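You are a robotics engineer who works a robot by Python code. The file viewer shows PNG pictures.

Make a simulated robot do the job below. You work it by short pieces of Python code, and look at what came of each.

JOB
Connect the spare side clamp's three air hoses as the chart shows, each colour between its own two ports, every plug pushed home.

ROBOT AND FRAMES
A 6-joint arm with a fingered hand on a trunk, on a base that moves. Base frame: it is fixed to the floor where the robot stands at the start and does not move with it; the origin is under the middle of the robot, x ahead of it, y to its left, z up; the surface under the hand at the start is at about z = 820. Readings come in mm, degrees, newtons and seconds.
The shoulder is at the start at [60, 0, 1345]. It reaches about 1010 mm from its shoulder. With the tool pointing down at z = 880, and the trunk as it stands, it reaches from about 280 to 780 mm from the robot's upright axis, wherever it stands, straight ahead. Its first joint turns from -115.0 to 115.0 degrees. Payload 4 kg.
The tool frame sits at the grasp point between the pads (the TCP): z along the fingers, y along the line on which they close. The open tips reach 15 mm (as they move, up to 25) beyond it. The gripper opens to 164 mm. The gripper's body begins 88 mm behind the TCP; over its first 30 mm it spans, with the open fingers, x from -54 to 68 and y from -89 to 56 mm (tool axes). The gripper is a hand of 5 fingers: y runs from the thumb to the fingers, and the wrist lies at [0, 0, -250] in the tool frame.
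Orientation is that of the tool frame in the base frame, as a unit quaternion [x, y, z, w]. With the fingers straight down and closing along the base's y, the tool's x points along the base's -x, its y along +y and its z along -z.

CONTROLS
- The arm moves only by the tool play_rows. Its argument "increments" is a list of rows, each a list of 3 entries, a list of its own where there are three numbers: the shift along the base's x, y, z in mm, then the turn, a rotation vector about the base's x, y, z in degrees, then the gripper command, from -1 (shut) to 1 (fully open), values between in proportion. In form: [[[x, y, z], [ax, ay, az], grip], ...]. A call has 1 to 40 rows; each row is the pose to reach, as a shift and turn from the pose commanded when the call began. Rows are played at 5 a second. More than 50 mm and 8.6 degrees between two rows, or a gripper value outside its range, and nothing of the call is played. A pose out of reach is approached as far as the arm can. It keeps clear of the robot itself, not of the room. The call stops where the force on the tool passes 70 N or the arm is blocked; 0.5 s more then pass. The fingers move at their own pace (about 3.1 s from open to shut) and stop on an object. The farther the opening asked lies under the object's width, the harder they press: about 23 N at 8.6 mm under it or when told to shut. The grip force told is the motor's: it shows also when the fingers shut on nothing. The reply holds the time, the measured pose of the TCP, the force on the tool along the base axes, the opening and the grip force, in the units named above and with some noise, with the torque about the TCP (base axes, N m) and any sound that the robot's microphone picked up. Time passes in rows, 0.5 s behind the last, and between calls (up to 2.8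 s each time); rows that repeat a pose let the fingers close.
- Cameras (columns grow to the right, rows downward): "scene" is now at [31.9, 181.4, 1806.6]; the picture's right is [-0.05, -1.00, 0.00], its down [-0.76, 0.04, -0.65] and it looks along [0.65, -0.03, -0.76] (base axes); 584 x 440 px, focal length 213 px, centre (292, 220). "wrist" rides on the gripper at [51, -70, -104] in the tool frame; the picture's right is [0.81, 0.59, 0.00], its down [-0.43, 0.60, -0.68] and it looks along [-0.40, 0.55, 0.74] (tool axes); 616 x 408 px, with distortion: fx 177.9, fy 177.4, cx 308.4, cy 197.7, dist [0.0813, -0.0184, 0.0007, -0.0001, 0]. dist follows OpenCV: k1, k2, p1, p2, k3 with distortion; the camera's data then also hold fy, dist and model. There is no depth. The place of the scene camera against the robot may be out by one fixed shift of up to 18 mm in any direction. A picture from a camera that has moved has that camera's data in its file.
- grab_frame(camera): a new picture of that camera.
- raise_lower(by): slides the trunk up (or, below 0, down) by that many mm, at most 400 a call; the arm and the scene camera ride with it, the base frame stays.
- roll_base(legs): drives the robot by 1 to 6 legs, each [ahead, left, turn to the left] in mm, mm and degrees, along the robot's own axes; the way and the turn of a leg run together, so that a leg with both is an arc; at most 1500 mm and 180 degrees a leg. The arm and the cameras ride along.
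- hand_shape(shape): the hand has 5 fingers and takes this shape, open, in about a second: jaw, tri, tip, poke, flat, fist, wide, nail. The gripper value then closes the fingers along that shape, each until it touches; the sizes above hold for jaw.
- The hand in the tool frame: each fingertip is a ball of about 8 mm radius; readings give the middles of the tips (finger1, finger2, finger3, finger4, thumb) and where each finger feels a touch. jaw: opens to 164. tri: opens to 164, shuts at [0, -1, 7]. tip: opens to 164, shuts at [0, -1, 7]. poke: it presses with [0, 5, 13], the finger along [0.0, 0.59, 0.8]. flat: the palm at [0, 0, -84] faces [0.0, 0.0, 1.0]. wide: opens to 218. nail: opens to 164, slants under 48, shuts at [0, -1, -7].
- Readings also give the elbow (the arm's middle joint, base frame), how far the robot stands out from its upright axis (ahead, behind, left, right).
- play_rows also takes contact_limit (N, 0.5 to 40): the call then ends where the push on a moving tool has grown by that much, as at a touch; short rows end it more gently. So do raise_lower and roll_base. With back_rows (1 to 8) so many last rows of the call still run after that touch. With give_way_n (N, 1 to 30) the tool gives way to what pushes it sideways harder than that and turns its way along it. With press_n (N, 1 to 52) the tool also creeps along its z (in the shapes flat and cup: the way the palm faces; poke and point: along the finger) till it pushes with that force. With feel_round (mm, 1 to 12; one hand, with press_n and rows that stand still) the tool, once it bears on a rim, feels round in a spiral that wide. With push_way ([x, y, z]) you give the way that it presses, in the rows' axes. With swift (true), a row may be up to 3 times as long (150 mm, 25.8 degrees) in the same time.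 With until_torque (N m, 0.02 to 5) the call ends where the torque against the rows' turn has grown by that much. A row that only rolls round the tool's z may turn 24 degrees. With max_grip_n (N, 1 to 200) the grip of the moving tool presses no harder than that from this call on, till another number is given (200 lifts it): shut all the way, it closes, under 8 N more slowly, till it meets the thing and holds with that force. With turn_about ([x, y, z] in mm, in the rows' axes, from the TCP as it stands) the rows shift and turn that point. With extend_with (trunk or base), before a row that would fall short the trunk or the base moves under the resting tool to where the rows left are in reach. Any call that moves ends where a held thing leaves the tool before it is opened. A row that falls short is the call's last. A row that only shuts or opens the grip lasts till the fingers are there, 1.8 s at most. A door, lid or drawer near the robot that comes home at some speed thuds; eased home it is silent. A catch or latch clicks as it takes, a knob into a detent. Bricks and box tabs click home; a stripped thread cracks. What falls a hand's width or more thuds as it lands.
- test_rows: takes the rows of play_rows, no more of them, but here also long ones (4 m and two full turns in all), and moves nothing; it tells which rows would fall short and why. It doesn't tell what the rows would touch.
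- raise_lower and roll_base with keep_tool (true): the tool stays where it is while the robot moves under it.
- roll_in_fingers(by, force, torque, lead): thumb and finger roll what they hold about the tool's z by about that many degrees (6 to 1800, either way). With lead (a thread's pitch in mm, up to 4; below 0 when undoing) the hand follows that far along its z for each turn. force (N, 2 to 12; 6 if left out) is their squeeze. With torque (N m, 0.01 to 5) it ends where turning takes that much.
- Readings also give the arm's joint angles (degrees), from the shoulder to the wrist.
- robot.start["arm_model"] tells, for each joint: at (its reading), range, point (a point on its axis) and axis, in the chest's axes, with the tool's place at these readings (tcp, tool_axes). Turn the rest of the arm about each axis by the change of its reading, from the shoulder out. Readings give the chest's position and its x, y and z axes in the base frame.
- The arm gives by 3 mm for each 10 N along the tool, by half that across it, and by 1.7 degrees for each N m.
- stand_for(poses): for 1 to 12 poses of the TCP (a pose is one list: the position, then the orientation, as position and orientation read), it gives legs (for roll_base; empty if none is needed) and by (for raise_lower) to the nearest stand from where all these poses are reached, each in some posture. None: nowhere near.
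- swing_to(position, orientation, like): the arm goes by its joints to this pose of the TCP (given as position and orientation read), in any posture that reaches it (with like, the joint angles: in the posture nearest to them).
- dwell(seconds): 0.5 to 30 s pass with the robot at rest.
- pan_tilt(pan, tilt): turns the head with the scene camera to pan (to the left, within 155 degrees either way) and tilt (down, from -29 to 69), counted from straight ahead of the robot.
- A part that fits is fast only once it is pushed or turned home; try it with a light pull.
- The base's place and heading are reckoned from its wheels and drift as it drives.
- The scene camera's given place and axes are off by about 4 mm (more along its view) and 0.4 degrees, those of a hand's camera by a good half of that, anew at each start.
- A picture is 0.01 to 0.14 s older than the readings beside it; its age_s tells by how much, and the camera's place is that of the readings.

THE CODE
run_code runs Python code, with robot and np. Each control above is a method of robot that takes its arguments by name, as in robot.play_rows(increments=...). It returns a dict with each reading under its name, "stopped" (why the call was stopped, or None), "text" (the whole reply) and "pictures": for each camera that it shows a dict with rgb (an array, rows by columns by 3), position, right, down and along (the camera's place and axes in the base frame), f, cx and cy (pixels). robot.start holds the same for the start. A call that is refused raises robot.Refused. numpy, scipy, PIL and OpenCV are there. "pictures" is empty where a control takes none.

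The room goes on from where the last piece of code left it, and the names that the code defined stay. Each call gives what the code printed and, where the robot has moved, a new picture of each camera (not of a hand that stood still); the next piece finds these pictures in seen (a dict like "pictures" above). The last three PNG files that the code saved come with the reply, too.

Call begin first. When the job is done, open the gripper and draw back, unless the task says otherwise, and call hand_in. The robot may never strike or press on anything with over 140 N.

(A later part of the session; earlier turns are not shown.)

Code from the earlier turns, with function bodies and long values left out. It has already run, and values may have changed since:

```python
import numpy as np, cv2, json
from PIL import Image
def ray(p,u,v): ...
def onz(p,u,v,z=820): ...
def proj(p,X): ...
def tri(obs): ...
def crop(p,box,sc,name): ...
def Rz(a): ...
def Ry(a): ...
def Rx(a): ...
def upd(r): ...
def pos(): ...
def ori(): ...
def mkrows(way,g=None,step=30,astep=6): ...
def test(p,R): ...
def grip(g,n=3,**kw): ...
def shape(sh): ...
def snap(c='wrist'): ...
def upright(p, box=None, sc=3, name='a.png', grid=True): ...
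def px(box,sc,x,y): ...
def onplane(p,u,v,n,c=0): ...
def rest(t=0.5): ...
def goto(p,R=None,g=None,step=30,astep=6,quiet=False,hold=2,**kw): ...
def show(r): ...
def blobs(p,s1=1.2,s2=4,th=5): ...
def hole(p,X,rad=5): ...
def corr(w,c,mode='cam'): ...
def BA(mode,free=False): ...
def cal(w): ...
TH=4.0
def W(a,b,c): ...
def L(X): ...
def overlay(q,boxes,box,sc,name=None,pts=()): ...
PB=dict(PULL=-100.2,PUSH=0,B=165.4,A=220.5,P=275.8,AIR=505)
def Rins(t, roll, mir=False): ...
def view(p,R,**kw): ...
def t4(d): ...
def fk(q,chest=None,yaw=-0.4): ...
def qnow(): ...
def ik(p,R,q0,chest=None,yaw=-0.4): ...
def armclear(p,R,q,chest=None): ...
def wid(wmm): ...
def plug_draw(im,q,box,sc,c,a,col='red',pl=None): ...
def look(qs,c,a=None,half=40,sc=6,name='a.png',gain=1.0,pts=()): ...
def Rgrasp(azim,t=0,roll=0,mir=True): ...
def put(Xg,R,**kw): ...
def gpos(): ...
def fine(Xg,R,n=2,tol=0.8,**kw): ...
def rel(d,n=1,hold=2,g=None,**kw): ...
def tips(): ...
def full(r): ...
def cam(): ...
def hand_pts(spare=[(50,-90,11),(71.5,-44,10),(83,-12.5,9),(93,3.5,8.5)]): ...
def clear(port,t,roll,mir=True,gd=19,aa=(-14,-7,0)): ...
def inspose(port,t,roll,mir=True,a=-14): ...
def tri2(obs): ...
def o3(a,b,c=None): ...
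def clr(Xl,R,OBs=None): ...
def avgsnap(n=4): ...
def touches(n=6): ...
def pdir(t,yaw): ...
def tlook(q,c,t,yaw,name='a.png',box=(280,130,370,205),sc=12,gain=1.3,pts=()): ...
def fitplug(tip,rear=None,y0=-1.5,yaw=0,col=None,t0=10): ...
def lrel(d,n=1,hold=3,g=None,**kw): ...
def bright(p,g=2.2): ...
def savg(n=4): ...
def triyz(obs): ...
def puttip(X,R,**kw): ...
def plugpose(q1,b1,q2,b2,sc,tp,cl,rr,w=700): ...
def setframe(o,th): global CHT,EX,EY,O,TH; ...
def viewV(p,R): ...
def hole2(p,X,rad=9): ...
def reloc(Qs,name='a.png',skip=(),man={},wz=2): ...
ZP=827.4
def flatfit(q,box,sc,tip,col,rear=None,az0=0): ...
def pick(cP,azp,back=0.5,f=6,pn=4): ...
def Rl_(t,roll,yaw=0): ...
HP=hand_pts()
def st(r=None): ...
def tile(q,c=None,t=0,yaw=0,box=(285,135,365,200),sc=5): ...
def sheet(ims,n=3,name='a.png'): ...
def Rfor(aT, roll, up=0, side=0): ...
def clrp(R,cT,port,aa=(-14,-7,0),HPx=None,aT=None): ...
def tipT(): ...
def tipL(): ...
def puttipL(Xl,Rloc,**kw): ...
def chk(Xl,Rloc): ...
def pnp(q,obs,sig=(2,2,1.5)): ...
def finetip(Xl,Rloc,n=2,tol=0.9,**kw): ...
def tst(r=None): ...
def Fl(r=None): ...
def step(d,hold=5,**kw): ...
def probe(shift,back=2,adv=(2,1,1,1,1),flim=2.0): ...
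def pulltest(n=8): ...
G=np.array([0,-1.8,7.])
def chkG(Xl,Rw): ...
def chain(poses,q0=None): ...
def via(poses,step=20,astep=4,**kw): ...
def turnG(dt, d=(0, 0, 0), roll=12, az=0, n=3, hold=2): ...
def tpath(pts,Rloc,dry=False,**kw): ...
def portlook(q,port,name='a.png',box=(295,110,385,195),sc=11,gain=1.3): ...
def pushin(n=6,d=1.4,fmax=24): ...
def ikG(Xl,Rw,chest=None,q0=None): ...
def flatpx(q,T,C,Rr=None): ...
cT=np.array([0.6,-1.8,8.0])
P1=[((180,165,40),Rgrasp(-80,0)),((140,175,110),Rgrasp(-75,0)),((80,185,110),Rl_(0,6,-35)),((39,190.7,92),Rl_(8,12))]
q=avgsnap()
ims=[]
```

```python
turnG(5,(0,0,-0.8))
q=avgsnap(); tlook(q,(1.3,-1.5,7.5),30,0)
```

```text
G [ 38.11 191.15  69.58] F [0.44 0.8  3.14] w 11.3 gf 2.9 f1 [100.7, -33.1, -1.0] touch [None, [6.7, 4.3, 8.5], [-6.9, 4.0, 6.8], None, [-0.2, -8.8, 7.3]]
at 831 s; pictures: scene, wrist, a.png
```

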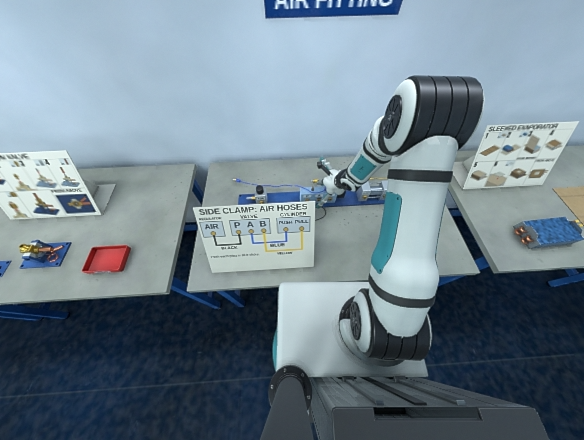

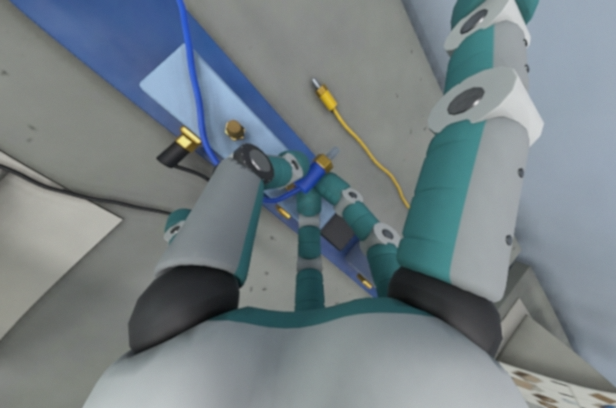

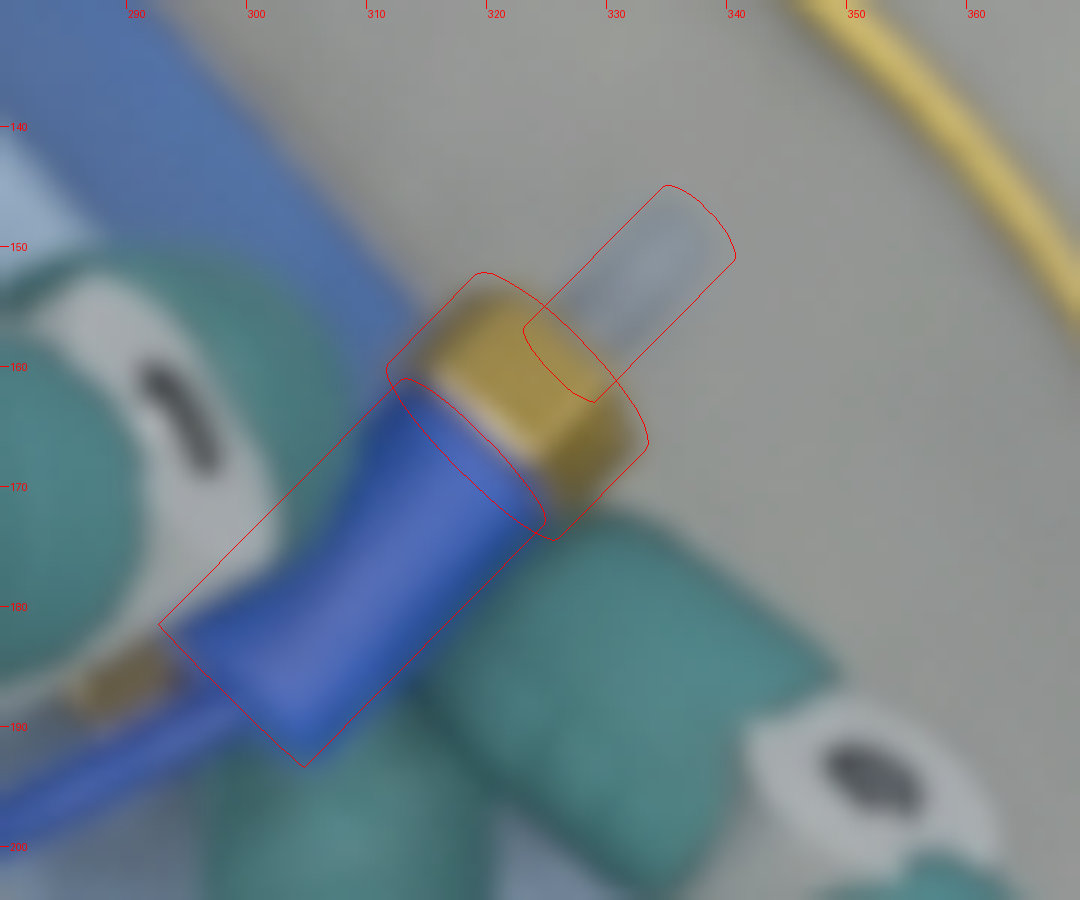

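```python
grip(-1,n=6,max_grip_n=6); st()
lrel([0,0,20],n=5)
P1=[((50,190,170),Rl_(25,14)),((160,170,160),Rl_(15,14))]
chain(P1); via(P1)
rest(0.8); q=avgsnap(); s=savg(); tlook(q,(1.3,-1.5,7.5),30,0)
Image.fromarray(s['rgb']).crop((200,130,450,260)).resize((1250,650),Image.BICUBIC).save('s.png')
```

```text
G [ 38.31 191.05  69.48] F [0.45 1.   3.2 ] w 12.3 gf 6.1 f1 [91.1, -28.7, 4.3] touch [None, [6.1, 5.0, 8.0], [-5.9, 4.8, 5.5], None, [-1.2, -8.7, 6.0]]  
G [ 38.29 190.74  88.08] F [-0.16  0.23  0.  ] w 11.2 gf 4.4 f1 [95.9, -31.9, 1.2] touch [None, [7.9, 5.0, 8.5], [-5.6, 5.1, 5.1], None, [-0.3, -8.4, 7.2]]  
[ 50 190 170] 125 0.0 [  4.  27. 111.  42.  24.  49.] [99. 99. 93. 91. 99. 99.]
[160 170 160] 235 0.0 [ 5. 47. 75. 22. 46. 70.] [99. 99. 99. 82. 99. 99.]
G [ 50.87 191.4  172.58] F [-0.18  0.61 -0.9 ] w 11.2 gf 4.7 f1 [95.9, -31.0, 1.9] touch [None, [7.3, 5.5, 8.3], [-5.8, 5.4, 4.7], None, [-0.7, -8.3, 7.6]]  
G [159.92 167.27 157.69] F [ 0.41  0.28 -0.4 ] w 11.2 gf 4.6 f1 [95.9, -31.0, 1.9] touch [None, [6.9, 4.6, 8.3], [-5.6, 5.3, 4.8], None, [-0.2, -7.1, 6.7]]
at 838 s; pictures: scene, wrist, a.png, s.png
```

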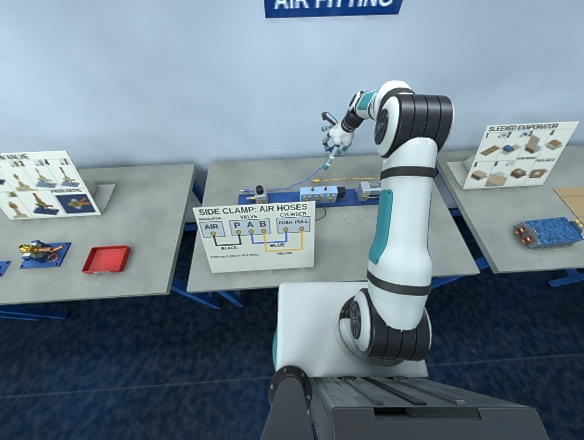

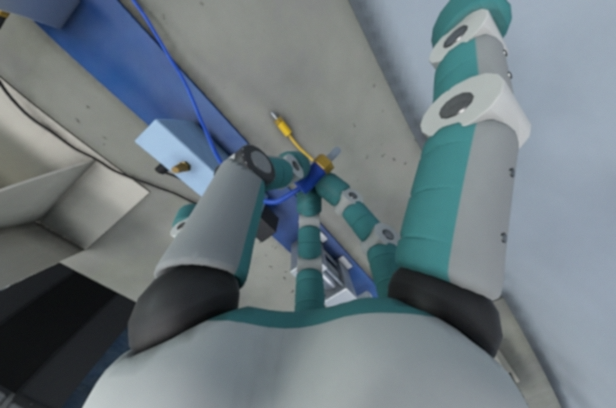

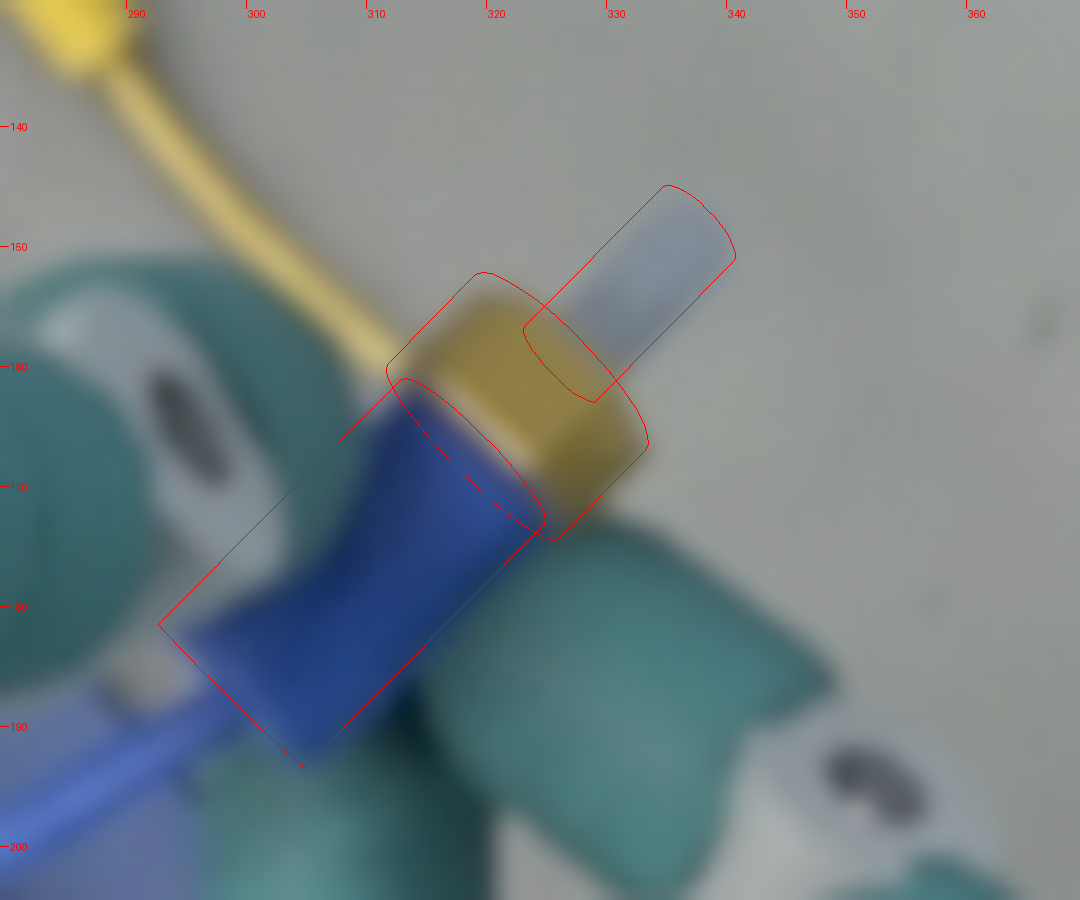

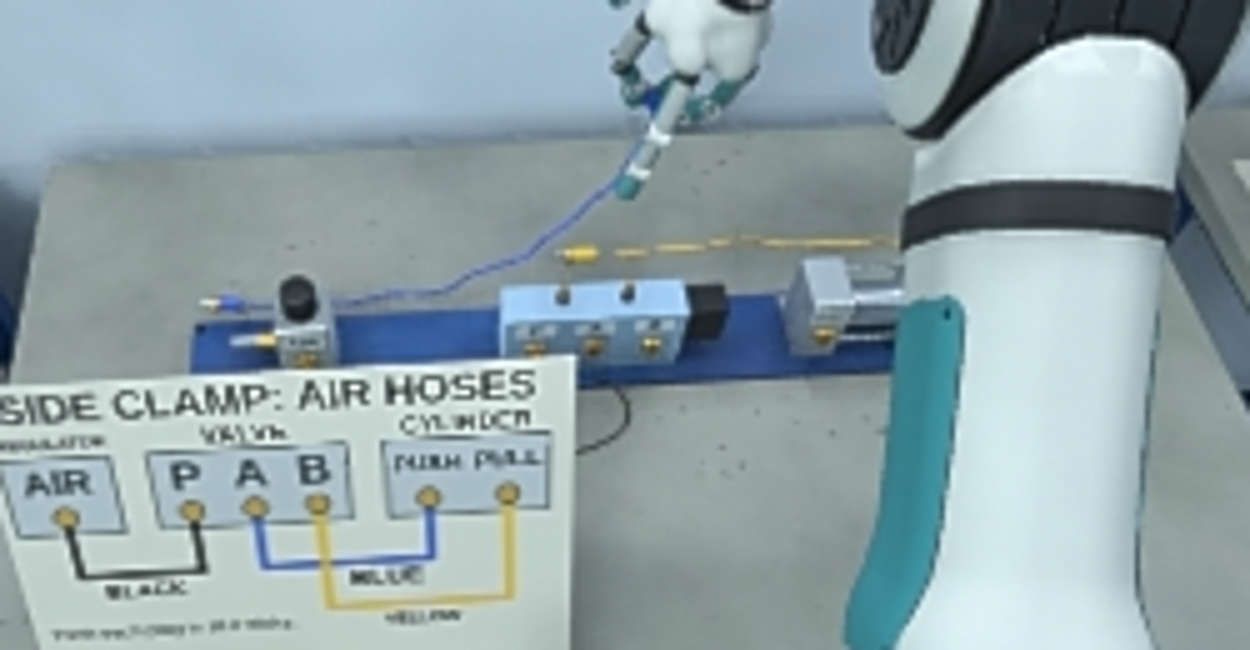

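```python
print(L(onz(s,245.7,190.1,ZP)),L(onz(s,240,190.3,ZP)),'yellow',L(onz(s,316,180.5,ZP)))
print(L(onz(q,284,128,ZP)))
grip(-1,n=3,max_grip_n=6); st()
P1=[((200,120,150),Rl_(22,14,-10)),((200,0,140),Rl_(25,14,-15)),((200,-120,130),Rl_(28,14,-15)),((190,-160,130),Rl_(28,14,-15))]
chain(P1)
for Xl,Rw in P1:
    X=np.array([L(x) for x in (HP[:,:3]-G)@Rw.T+W(*Xl)]); print((X[:,0]+HP[:,3]).max(), L(W(*Xl)+Rw@(np.array([51,-70,-104])-G)))
```

```text
[101.48 579.05 -43.1 ] [101.89 607.8  -43.1 ] yellow [143.04 216.21 -43.1 ]
[155.51 209.55 -43.1 ]
G [160.01 167.55 157.47] F [-0.1   0.09 -0.06] w 11.1 gf 4.1 f1 [96.1, -31.1, 1.8] touch [None, [6.6, 5.0, 8.0], [-6.8, 4.6, 4.4], None, [0.1, -8.7, 6.5]]  
[200 120 150] 257 0.0 [ 7. 50. 73. 23. 36. 76.] [99. 99. 99. 99. 99. 99.]
[200   0 140] 289 0.0 [16. 54. 69. 26. 35. 70.] [99. 99. 99. 92. 99. 99.]
[ 200 -120  130] 314 0.0 [26. 62. 56. 29. 41. 61.] [99. 99. 99. 79. 99. 99.]
[ 190 -160  130] 322 0.0 [29. 65. 51. 29. 44. 59.] [99. 99. 99. 70. 99. 99.]
290.98135899361785 [211.98 155.11 284.9 ]
288.7271440114358 [208.81  35.55 275.02]
286.3186208741507 [202.65 -82.75 264.83]
276.3186208741506 [ 192.65 -122.75  264.83]
at 838 s; pictures: scene, wrist
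```

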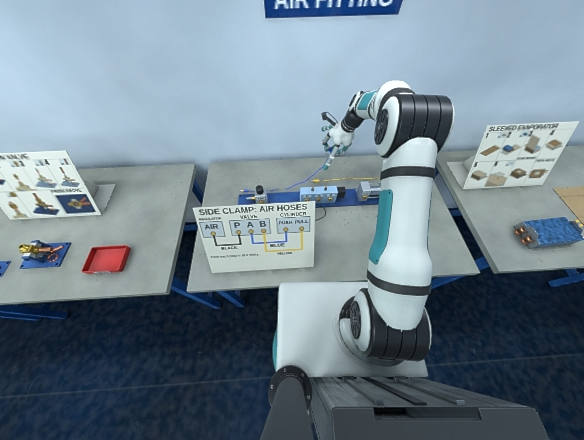

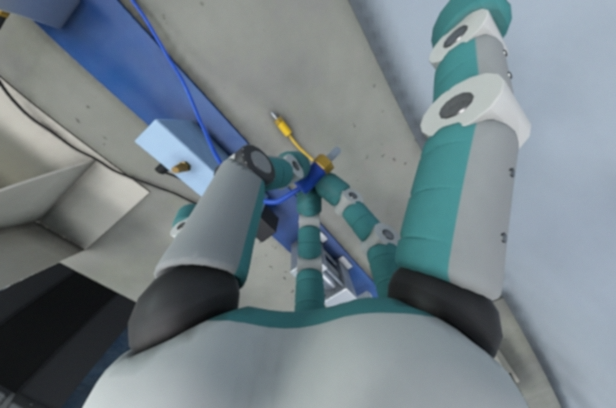

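```python
via(P1[:3],step=15)
rest(0.8); q=avgsnap(); s=savg(); tlook(q,(1.3,-1.5,7.5),30,0)
Image.fromarray(s['rgb']).crop((200,130,450,260)).resize((1250,650),Image.BICUBIC).save('s.png')
```

```text
G [198.86 120.89 152.55] F [0.02 0.6  0.  ] w 10.3 gf 4.6 f1 [95.6, -31.6, 1.3] touch [None, [6.3, 4.9, 7.5], [-7.0, 5.3, 4.5], None, [0.4, -7.7, 7.3]]  
G [201.01  -2.13 139.19] F [ 0.48 -0.52  0.1 ] w 11.2 gf 4.4 f1 [95.6, -31.6, 1.3] touch [None, [5.0, 6.0, 7.8], [-5.8, 4.9, 4.7], None, [-0.3, -9.3, 7.1]]  
G [ 201.5  -117.46  129.51] F [-0.1  0.  -0.1] w 11.2 gf 4.3 f1 [95.6, -31.6, 1.3] touch [None, [5.7, 5.7, 7.9], [-6.1, 4.6, 5.4], None, [-0.1, -8.9, 6.3]]
at 846 s; pictures: scene, wrist, a.png, s.png
```

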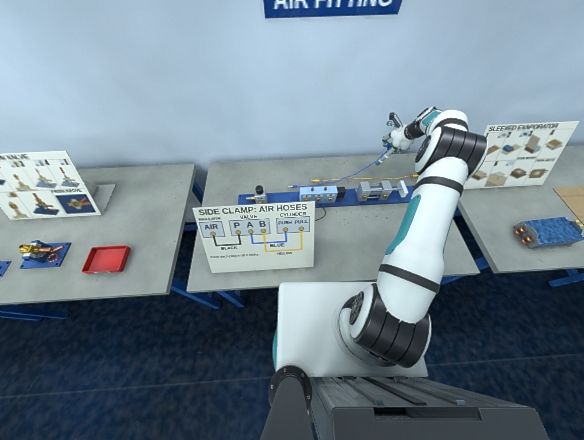

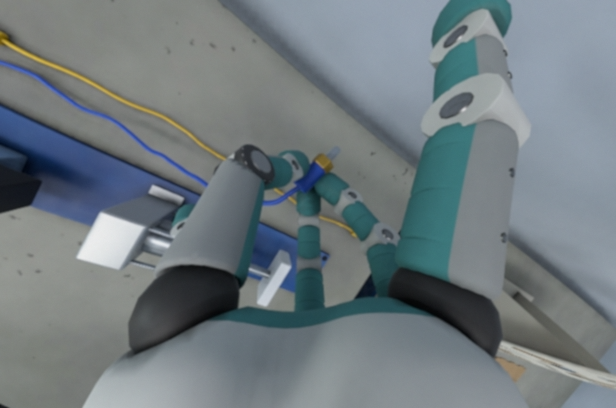

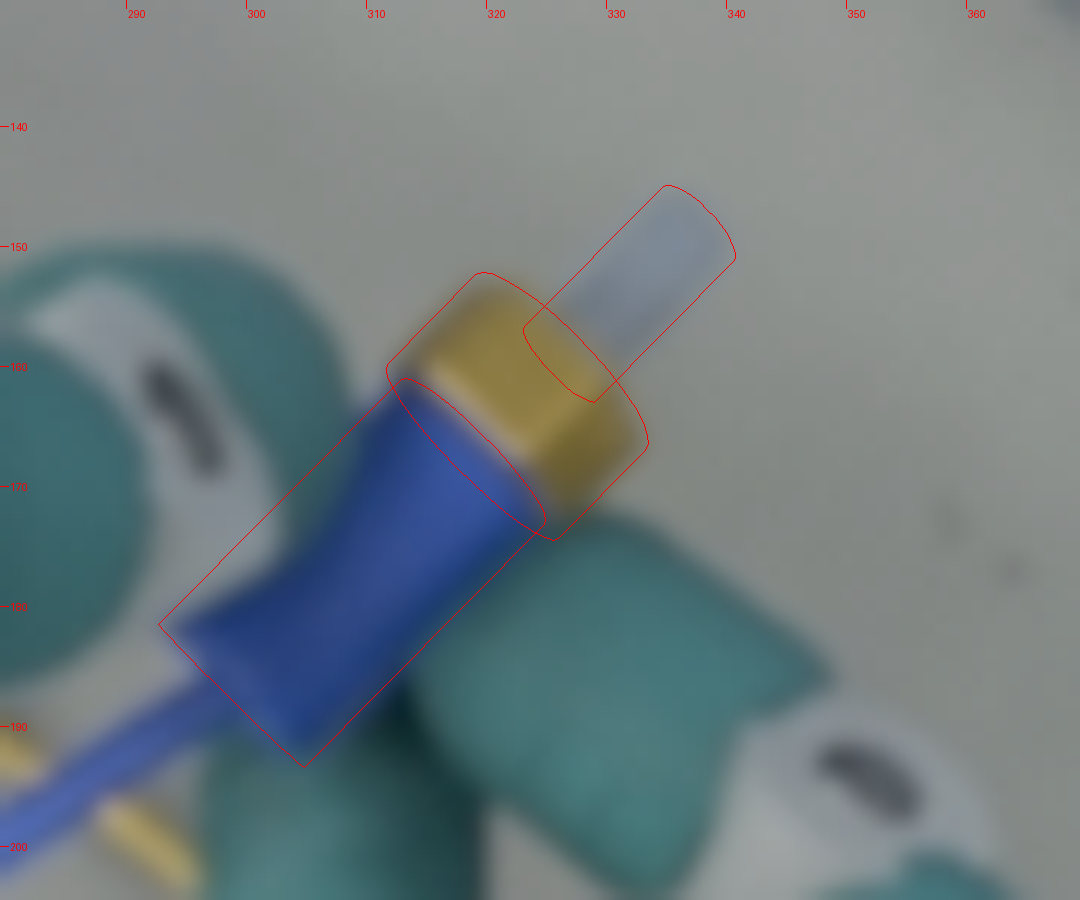

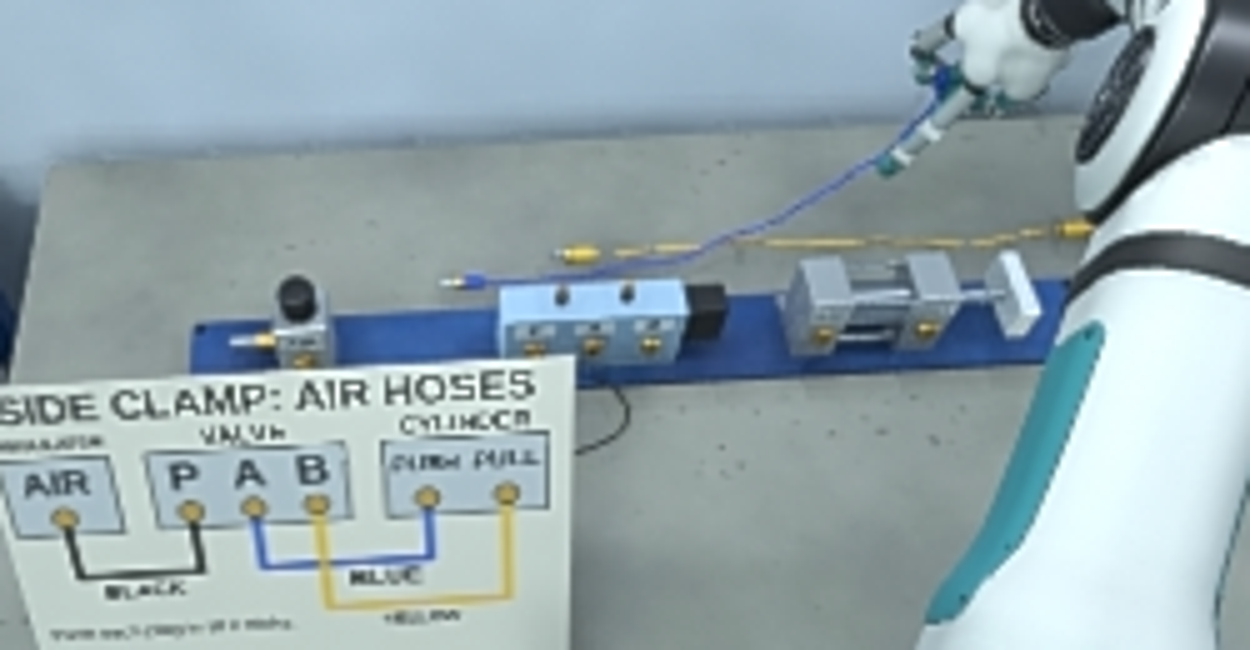

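```python
cT,tt=fitplug((336.8,148.6),rear=(298.8,187.3),col=(322.0,163.8),yaw=0,t0=30); aT=pdir(tt,0)
for roll in (20,25,28): print(roll,clrp(Rfor(aT,roll),cT,'PUSH',aa=(-14,-7,0,5),aT=aT).round(1),chk((0,PB['PUSH'],0),Rfor(aT,roll)))
RI=Rfor(aT,25)
P1=[((130,-70,130),Rl_(30,18,-8)),((30,-20,125),Rl_(30,24,0)),((-55,0,100),Rz(TH)@RI),((-55,0,50),Rz(TH)@RI),((-48,0,10),Rz(TH)@RI)]
chain(P1)
```

```text
c [ 1.02 -1.5   7.76] t 30.2 tip [27.81 -1.5  23.37] res [-0.07  0.15 -0.17  0.13  0.18 -0.25  0.01]
20 [ 5.6  9.2 24.4 11.9 16.8 87.9] (257, np.float64(0.0), array([ 32.,  50., 110.,  83.,  32., -17.]))
25 [ 6.2  9.2 23.4 15.5 16.8 89.1] (266, np.float64(0.0), array([ 34.,  52., 107.,  79.,  37., -12.]))
28 [ 6.4  9.2 22.8 17.8 16.8 89.3] (264, np.float64(0.0), array([ 35.,  53., 105.,  77.,  40.,  -9.]))
[130 -70 130] 335 0.0 [27. 50. 80. 48. 36. 36.] [99. 99. 86. 51. 99. 99.]
[ 30 -20 125] 280 0.0 [ 31.  41. 100.  60.  42.  15.] [99. 78. 69. 73. 83. 99.]
[-55   0 100] 235 0.0 [ 35.  36. 115.  69.  40.  -1.] [99. 74. 81. 99. 85. 99.]
[-55   0  50] 244 0.0 [ 35.  43. 113.  75.  38.  -9.] [56. 50. 64. 65. 59. 99.]
[-48   0  10] 256 0.0 [ 35.  49. 110.  79.  38. -13.] [16. 42. 43. 25. 50. 99.]
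at 846 s; pictures: none, as the robot has not moved
```

```python
if via(P1,step=15):
    finetip((-7,PB['PUSH'],2),RI); tst()
q=avgsnap(); portlook(q,'PUSH'); print(qnow())
```

```text
G [126.68 -70.77 130.41] F [-0.48  0.42  0.  ] w 10.6 gf 4.9 f1 [95.6, -31.6, 1.3] touch [None, [6.1, 4.3, 8.2], [-6.9, 3.2, 5.6], None, [0.5, -8.3, 6.7]]  
G [ 31.14 -19.46 126.5 ] F [ 0.08 -0.4  -0.7 ] w 10.6 gf 4.4 f1 [95.6, -31.6, 1.3] touch [None, [5.4, 4.3, 8.4], [-7.3, 4.1, 4.8], None, [0.5, -9.3, 7.7]]  
G [-54.39  -0.34  98.27] F [ 0.   0.1 -0.2] w 9.5 gf 4.3 f1 [95.6, -31.6, 1.3] touch [None, [6.5, 4.7, 8.3], [-6.1, 5.6, 5.8], None, [0.3, -7.8, 6.4]]  
G [-53.23   0.5   50.58] F [-0.14 -1.1  -0.4 ] w 9.5 gf 4.8 f1 [95.6, -31.6, 1.3] touch [None, [6.0, 5.2, 8.4], [-6.5, 4.2, 5.9], None, [-0.6, -8.3, 6.5]]  
G [-50.11   2.45   9.3 ] F [ 0.5   0.08 -0.5 ] w 9.5 gf 4.6 f1 [95.6, -31.6, 1.3] touch [None, [6.1, 4.7, 8.3], [-6.4, 5.0, 6.8], None, [0.1, -8.1, 7.1]]  
tip [-8.64 -1.01  1.82] ang [-0.28 -0.19  0.1 ]
tip [-8.64 -1.01  1.82] G [-41.4   -0.85   1.97] F [-0.04  0.14 -0.33] w 9.5 gf 4.3 f1 [95.6, -31.6, 1.3] touch [None, [6.0, 4.5, 7.9], [-5.8, 4.2, 5.9], None, [0.2, -7.6, 6.7]]  
[ 34.2  50.5 108.6  79.3  37.5 -13.5]
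at 858 s; pictures: scene, wrist, a.png
```

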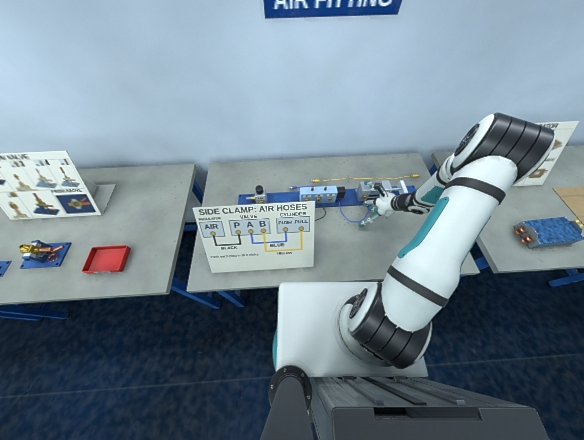

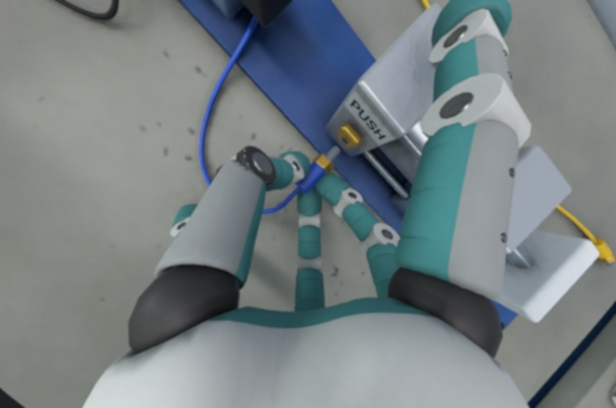

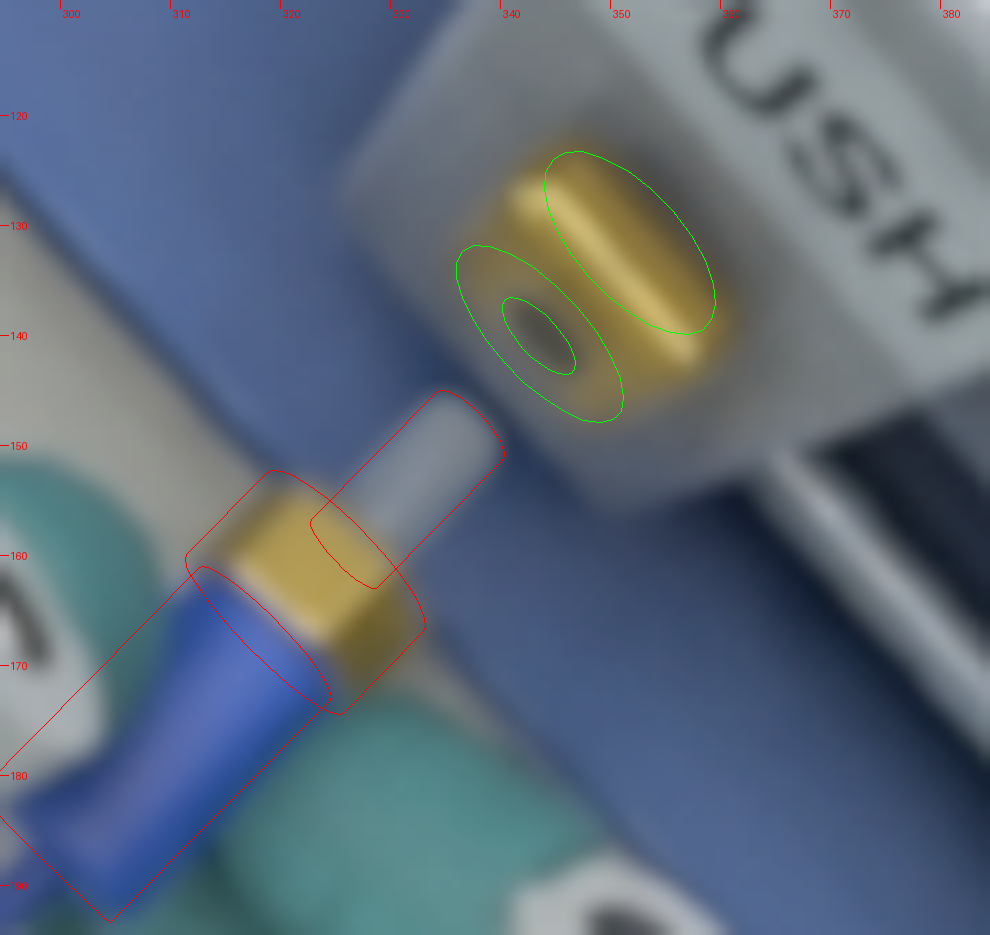

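```python
def advance(seq,flim=2.0):
    ims=[]
    for d in seq:
        step(d if np.ndim(d) else [d,0,0],hold=2); ims.append(tile(snap(),box=(305,120,385,190),sc=6))
        if abs(Fl()[0])>flim: break
    return ims
sheet(advance([[4,0.6,0.7],2,1.4,1.3,1.3,1.3]))
```

```text
tip [-4.44 -0.69  2.19] F [ 0.13  0.09 -0.15] gf 4.5 w 9.5 [None, [6.2, 5.2, 8.3], [-6.1, 4.7, 5.6], None, [-0.3, -7.9, 6.9]]
tip [-1.83 -0.5   2.79] F [ 0.05 -0.05 -0.34] gf 4.0 w 9.5 [None, [5.8, 4.1, 7.7], [-5.6, 5.1, 5.5], None, [0.0, -8.2, 6.4]]
tip [ 0.27 -0.68  1.79] F [ 0.06 -0.23 -0.33] gf 4.2 w 9.5 [None, [6.6, 5.2, 8.3], [-5.7, 5.1, 5.0], None, [0.5, -8.0, 6.5]]
tip [ 1.7  -2.34  2.39] F [0.24 0.32 0.2 ] gf 4.1 w 9.5 [None, [6.7, 4.6, 8.5], [-6.1, 5.2, 4.7], None, [-1.2, -7.7, 6.6]]
tip [ 1.54 -1.4   2.2 ] F [-0.36  0.29 -0.06] gf 4.8 w 9.5 [None, [5.9, 5.6, 8.2], [-6.9, 4.6, 5.2], None, [0.2, -8.6, 6.9]]
tip [4.3  0.19 0.9 ] F [-2.03  0.33  0.4 ] gf 5.8 w 10.4 [None, [4.7, 4.6, 7.9], [-5.8, 4.7, 5.1], None, [-0.2, -8.7, 7.2]]
at 866 s; pictures: scene, wrist, a.png
```

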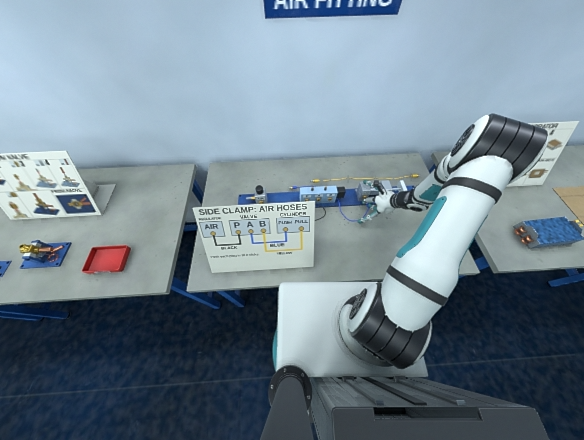

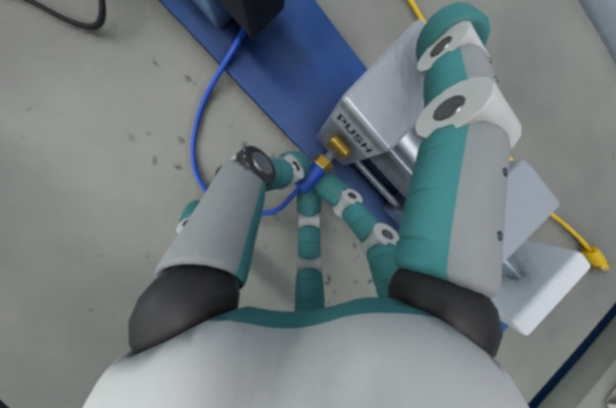

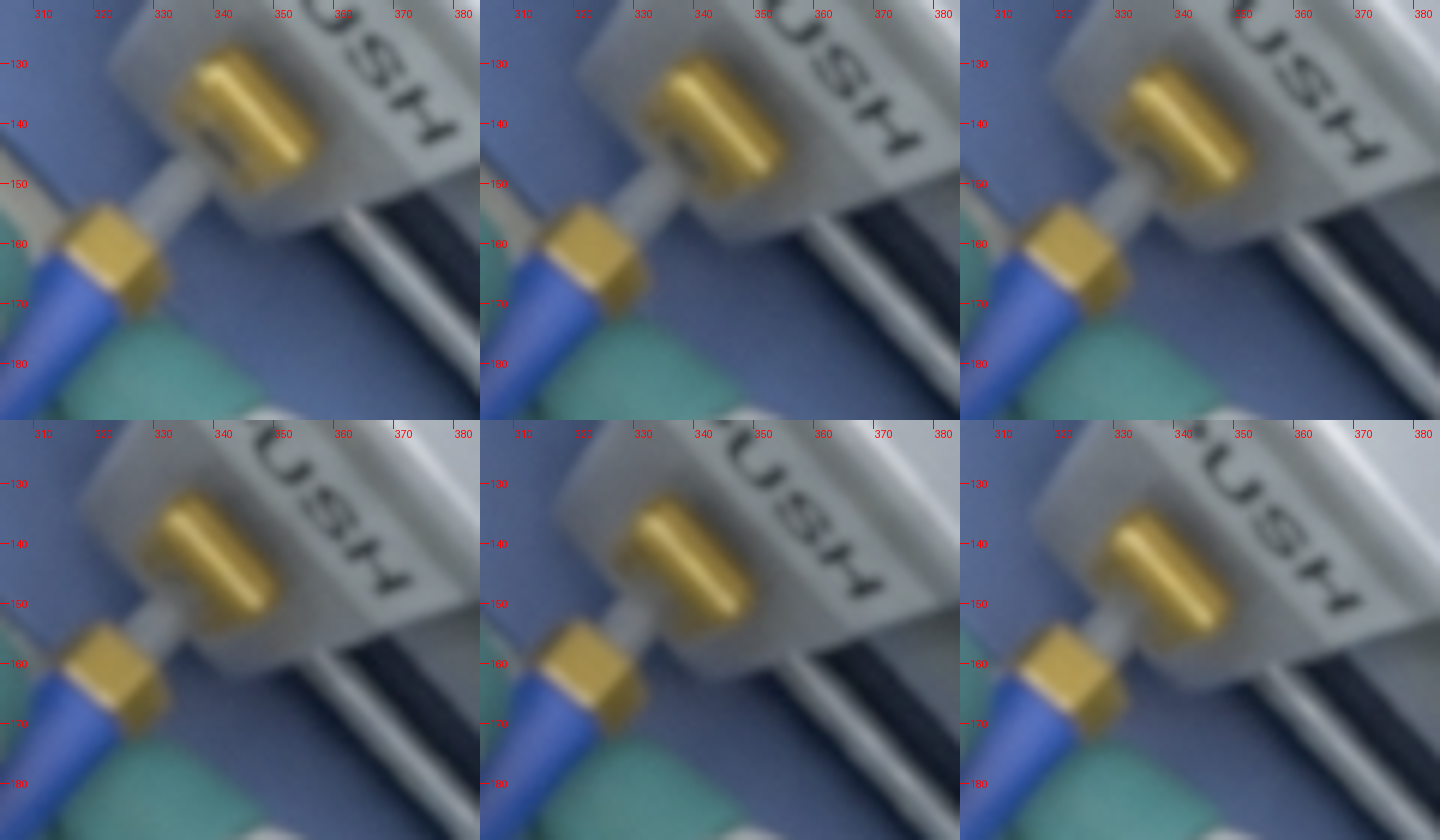

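```python
ims=[]
step([1.3,0,0.8],hold=1)
for f,n in ((12,2),(18,2)):
    grip(-1,n=3,max_grip_n=f); ims+=pushin(n)
grip(-1,n=2,max_grip_n=200); ims+=pushin(2)
sheet(ims,n=3)
```

```text
tip [ 3.99 -0.1   1.9 ] F [-2.72 -0.14 -0.44] gf 6.0 w 10.6 [None, [5.0, 4.7, 7.2], [-6.1, 4.7, 4.9], None, [-0.2, -8.4, 7.1]]
tip [ 6.75 -1.53  3.86] F [-4.27  0.26  0.34] gf 12.2 w 11.8 [None, [4.0, 6.4, 7.7], [-6.2, 6.0, 4.3], None, [0.1, -7.8, 6.4]] [89.9, -28.8, 4.8] [] 
tip [5.79 0.03 3.67] F [-5.64  0.49  0.42] gf 12.1 w 11.8 [None, [4.2, 6.0, 7.0], [-5.6, 6.1, 6.0], None, [0.0, -7.6, 6.2]] [89.9, -28.8, 4.8] [] 
tip [ 6.18 -0.1   3.62] F [-7.4   0.12  0.92] gf 18.0 w 11.6 [None, [4.6, 5.6, 6.9], [-4.6, 6.3, 4.9], None, [0.0, -8.1, 6.7]] [89.9, -28.8, 4.8] [] 
tip [7.61 0.28 3.21] F [-8.72  0.14  0.77] gf 17.9 w 11.6 [None, [4.4, 5.7, 6.4], [-6.2, 6.2, 4.9], None, [0.5, -8.4, 5.4]] [89.9, -28.8, 4.8] [] 
tip [ 9.28 -0.38  3.71] F [-8.19  0.6   0.68] gf 22.9 w 11.5 [None, [3.7, 5.6, 7.3], [-5.9, 6.0, 5.1], None, [0.2, -8.6, 5.3]] [89.9, -28.8, 4.8] [] 
tip [9.12 0.33 1.56] F [-10.16   0.52   0.4 ] gf 23.0 w 11.6 [None, [2.5, 6.1, 7.1], [-6.4, 6.4, 4.5], None, [-0.1, -7.6, 6.0]] [89.9, -28.8, 4.8] []
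at 875 s; pictures: scene, wrist, a.png
```

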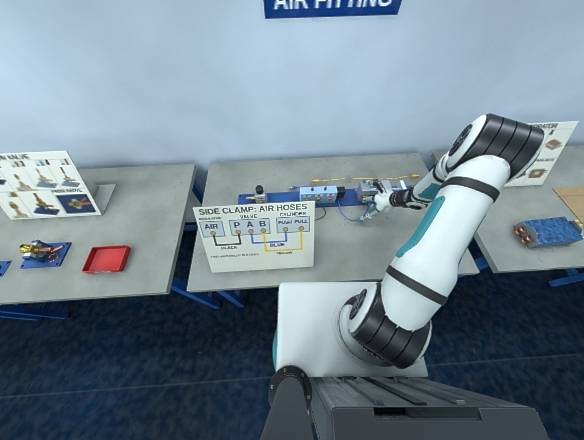

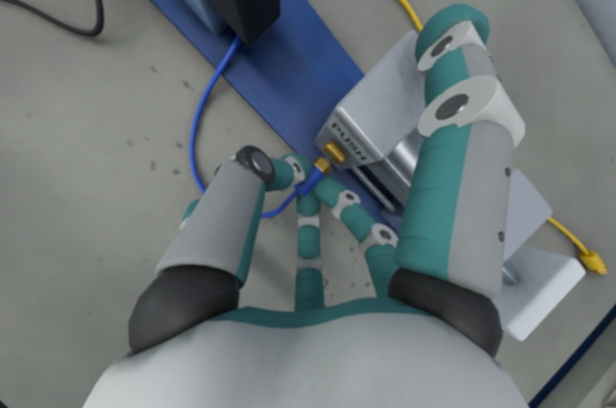

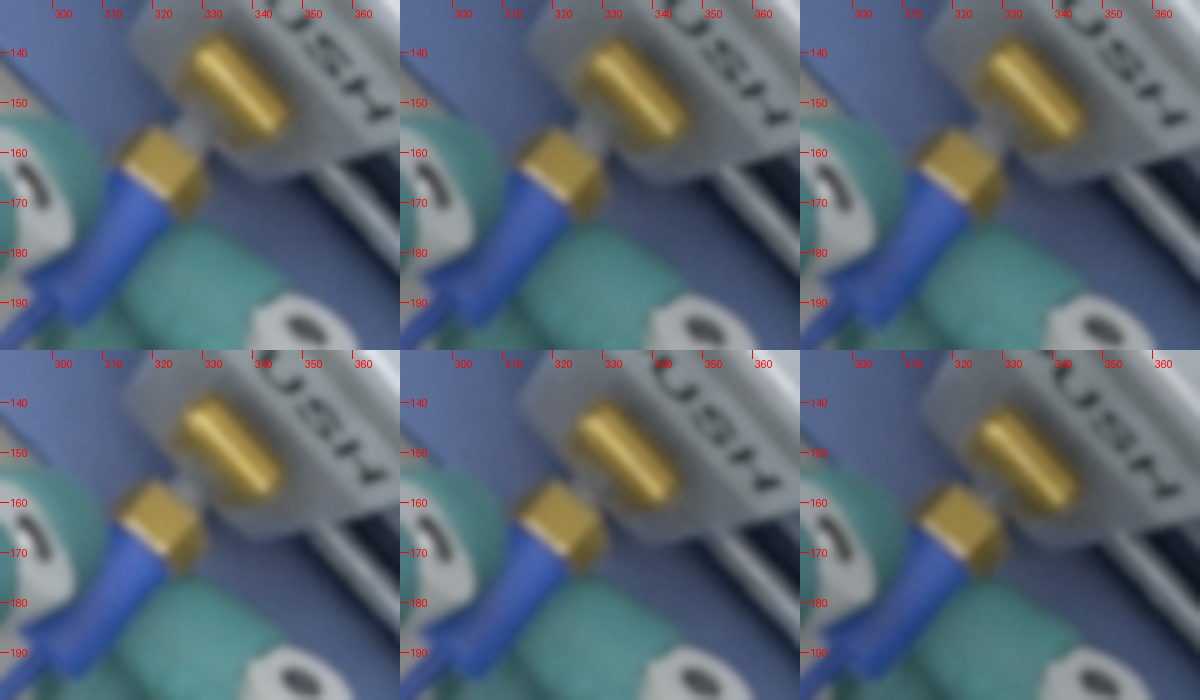

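```python
sheet(pushin(12,fmax=26),n=4)
```

```text
tip [9.32 0.32 1.36] F [-11.26   0.81   1.06] gf 22.7 w 11.6 [None, [3.4, 6.0, 7.4], [-5.8, 6.2, 4.7], None, [-0.4, -7.5, 6.0]] [89.9, -28.8, 4.8] [] 
tip [9.24 1.5  1.75] F [-13.06   0.6    0.81] gf 23.4 w 11.6 [None, [2.6, 5.6, 6.6], [-6.0, 6.1, 4.8], None, [0.0, -8.2, 6.2]] [89.9, -28.8, 4.8] [] 
tip [10.31  1.47  1.89] F [-16.36   1.26   1.29] gf 23.3 w 11.7 [None, [3.2, 6.1, 7.5], [-5.3, 5.2, 5.5], None, [0.2, -8.0, 6.0]] [89.9, -28.8, 4.8] [] 
tip [11.66  0.11  2.59] F [-17.68   0.97   1.21] gf 22.8 w 11.6 [None, [3.2, 5.5, 5.7], [-7.8, 4.8, 4.7], None, [-0.1, -7.6, 5.2]] [89.9, -28.8, 4.8] [] 
tip [11.38  0.82  0.79] F [-19.06   1.03   1.03] gf 23.5 w 11.6 [None, [1.8, 6.2, 6.4], [-6.9, 5.5, 4.7], None, [0.2, -7.9, 5.7]] [89.9, -28.8, 4.8] [] 
tip [13.02  0.75  1.04] F [-20.3    0.63  -1.31] gf 23.2 w 11.7 [None, [1.1, 6.5, 5.7], [-6.5, 5.0, 5.4], None, [-0.3, -7.9, 6.5]] [89.9, -28.8, 4.8] [] 
tip [15.14  1.8   0.91] F [-20.59   0.91   0.83] gf 23.1 w 12.1 [None, [1.5, 6.1, 5.7], [-8.0, 5.5, 5.0], None, [-0.1, -8.1, 6.0]] [89.9, -28.8, 4.8] [] 
tip [16.97  2.53  0.71] F [-18.48   0.25  -0.84] gf 23.0 w 12.1 [None, [1.6, 6.0, 6.1], [-7.3, 5.4, 4.8], None, [0.1, -8.1, 5.9]] [89.9, -28.8, 4.8] [] 
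tip [18.94  1.75  1.51] F [-17.17   1.53  -0.98] gf 22.7 w 12.1 [None, [1.2, 6.9, 5.8], [-8.1, 5.1, 5.3], None, [-0.5, -8.5, 5.6]] [89.9, -28.8, 4.8] ['heard: snap']
at 885 s; pictures: scene, wrist, a.png
```

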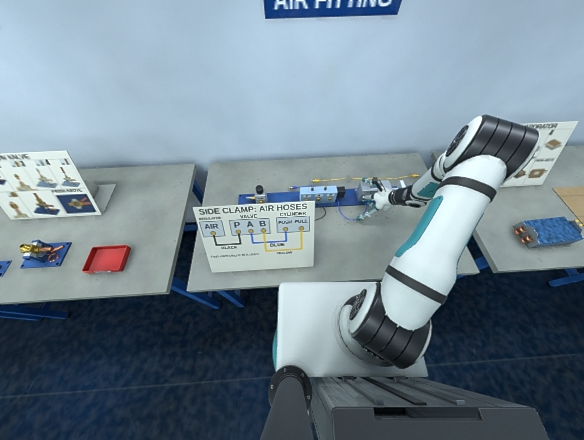

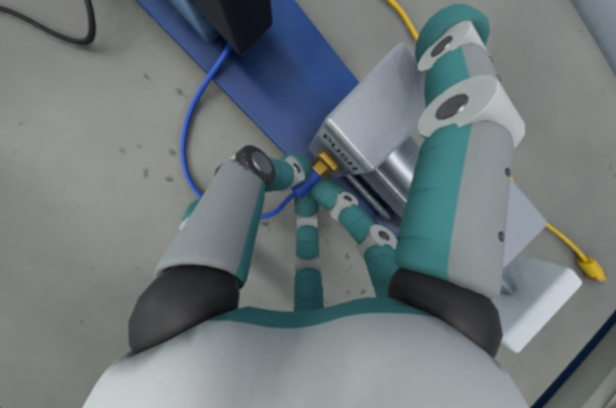

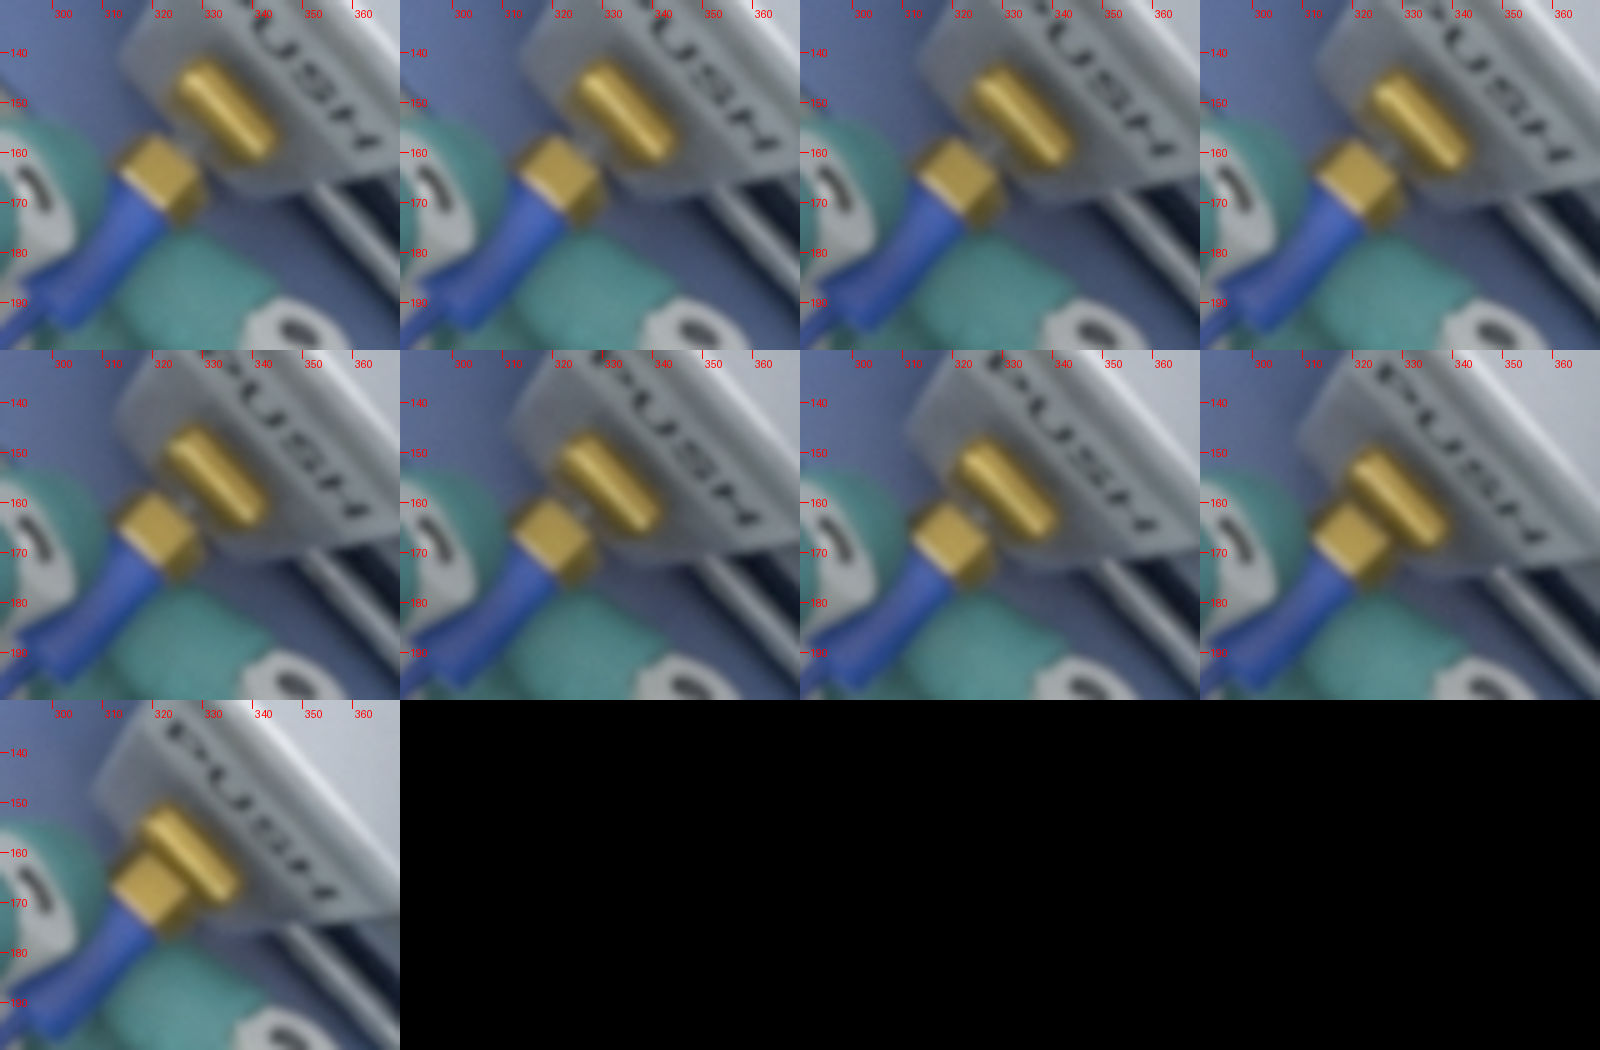

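```python
step([-7,0,-0.5],hold=1)
im=pulltest(10); sheet([im],n=1)
```

```text
tip [17.16  0.95  1.98] F [-5.33  0.84 -1.23] gf 22.9 w 12.0 [None, [1.8, 5.8, 6.3], [-7.0, 6.0, 5.1], None, [0.1, -8.1, 6.3]]
tip [16.95  0.66  1.98] F [-3.02  1.85 -1.62] gf 23.3 w 12.0 [None, [2.3, 6.8, 5.9], [-7.2, 5.9, 4.7], None, [-0.2, -7.7, 5.9]]
tip [16.98  1.08  0.93] F [-0.35  1.6  -3.1 ] gf 22.9 w 12.0 [None, [1.8, 5.0, 6.5], [-5.4, 5.7, 4.2], None, [0.3, -7.5, 5.8]]
tip [16.78  0.93  1.13] F [ 1.47  2.58 -3.76] gf 22.6 w 12.0 [None, [2.2, 5.8, 6.3], [-6.0, 5.6, 4.8], None, [-0.1, -7.5, 5.8]]
tip [15.79  1.07  2.33] F [ 6.32  2.13 -3.99] gf 23.2 w 11.6 [None, [1.9, 5.6, 6.4], [-5.8, 6.2, 5.3], None, [-1.4, -8.3, 5.7]]
tip [15.99  1.16  2.33] F [ 3.5   1.71 -4.37] gf 23.3 w 11.6 [None, [2.1, 6.2, 6.1], [-5.5, 6.0, 4.9], None, [-0.5, -7.2, 6.3]]
at 892 s; pictures: scene, wrist, a.png
```

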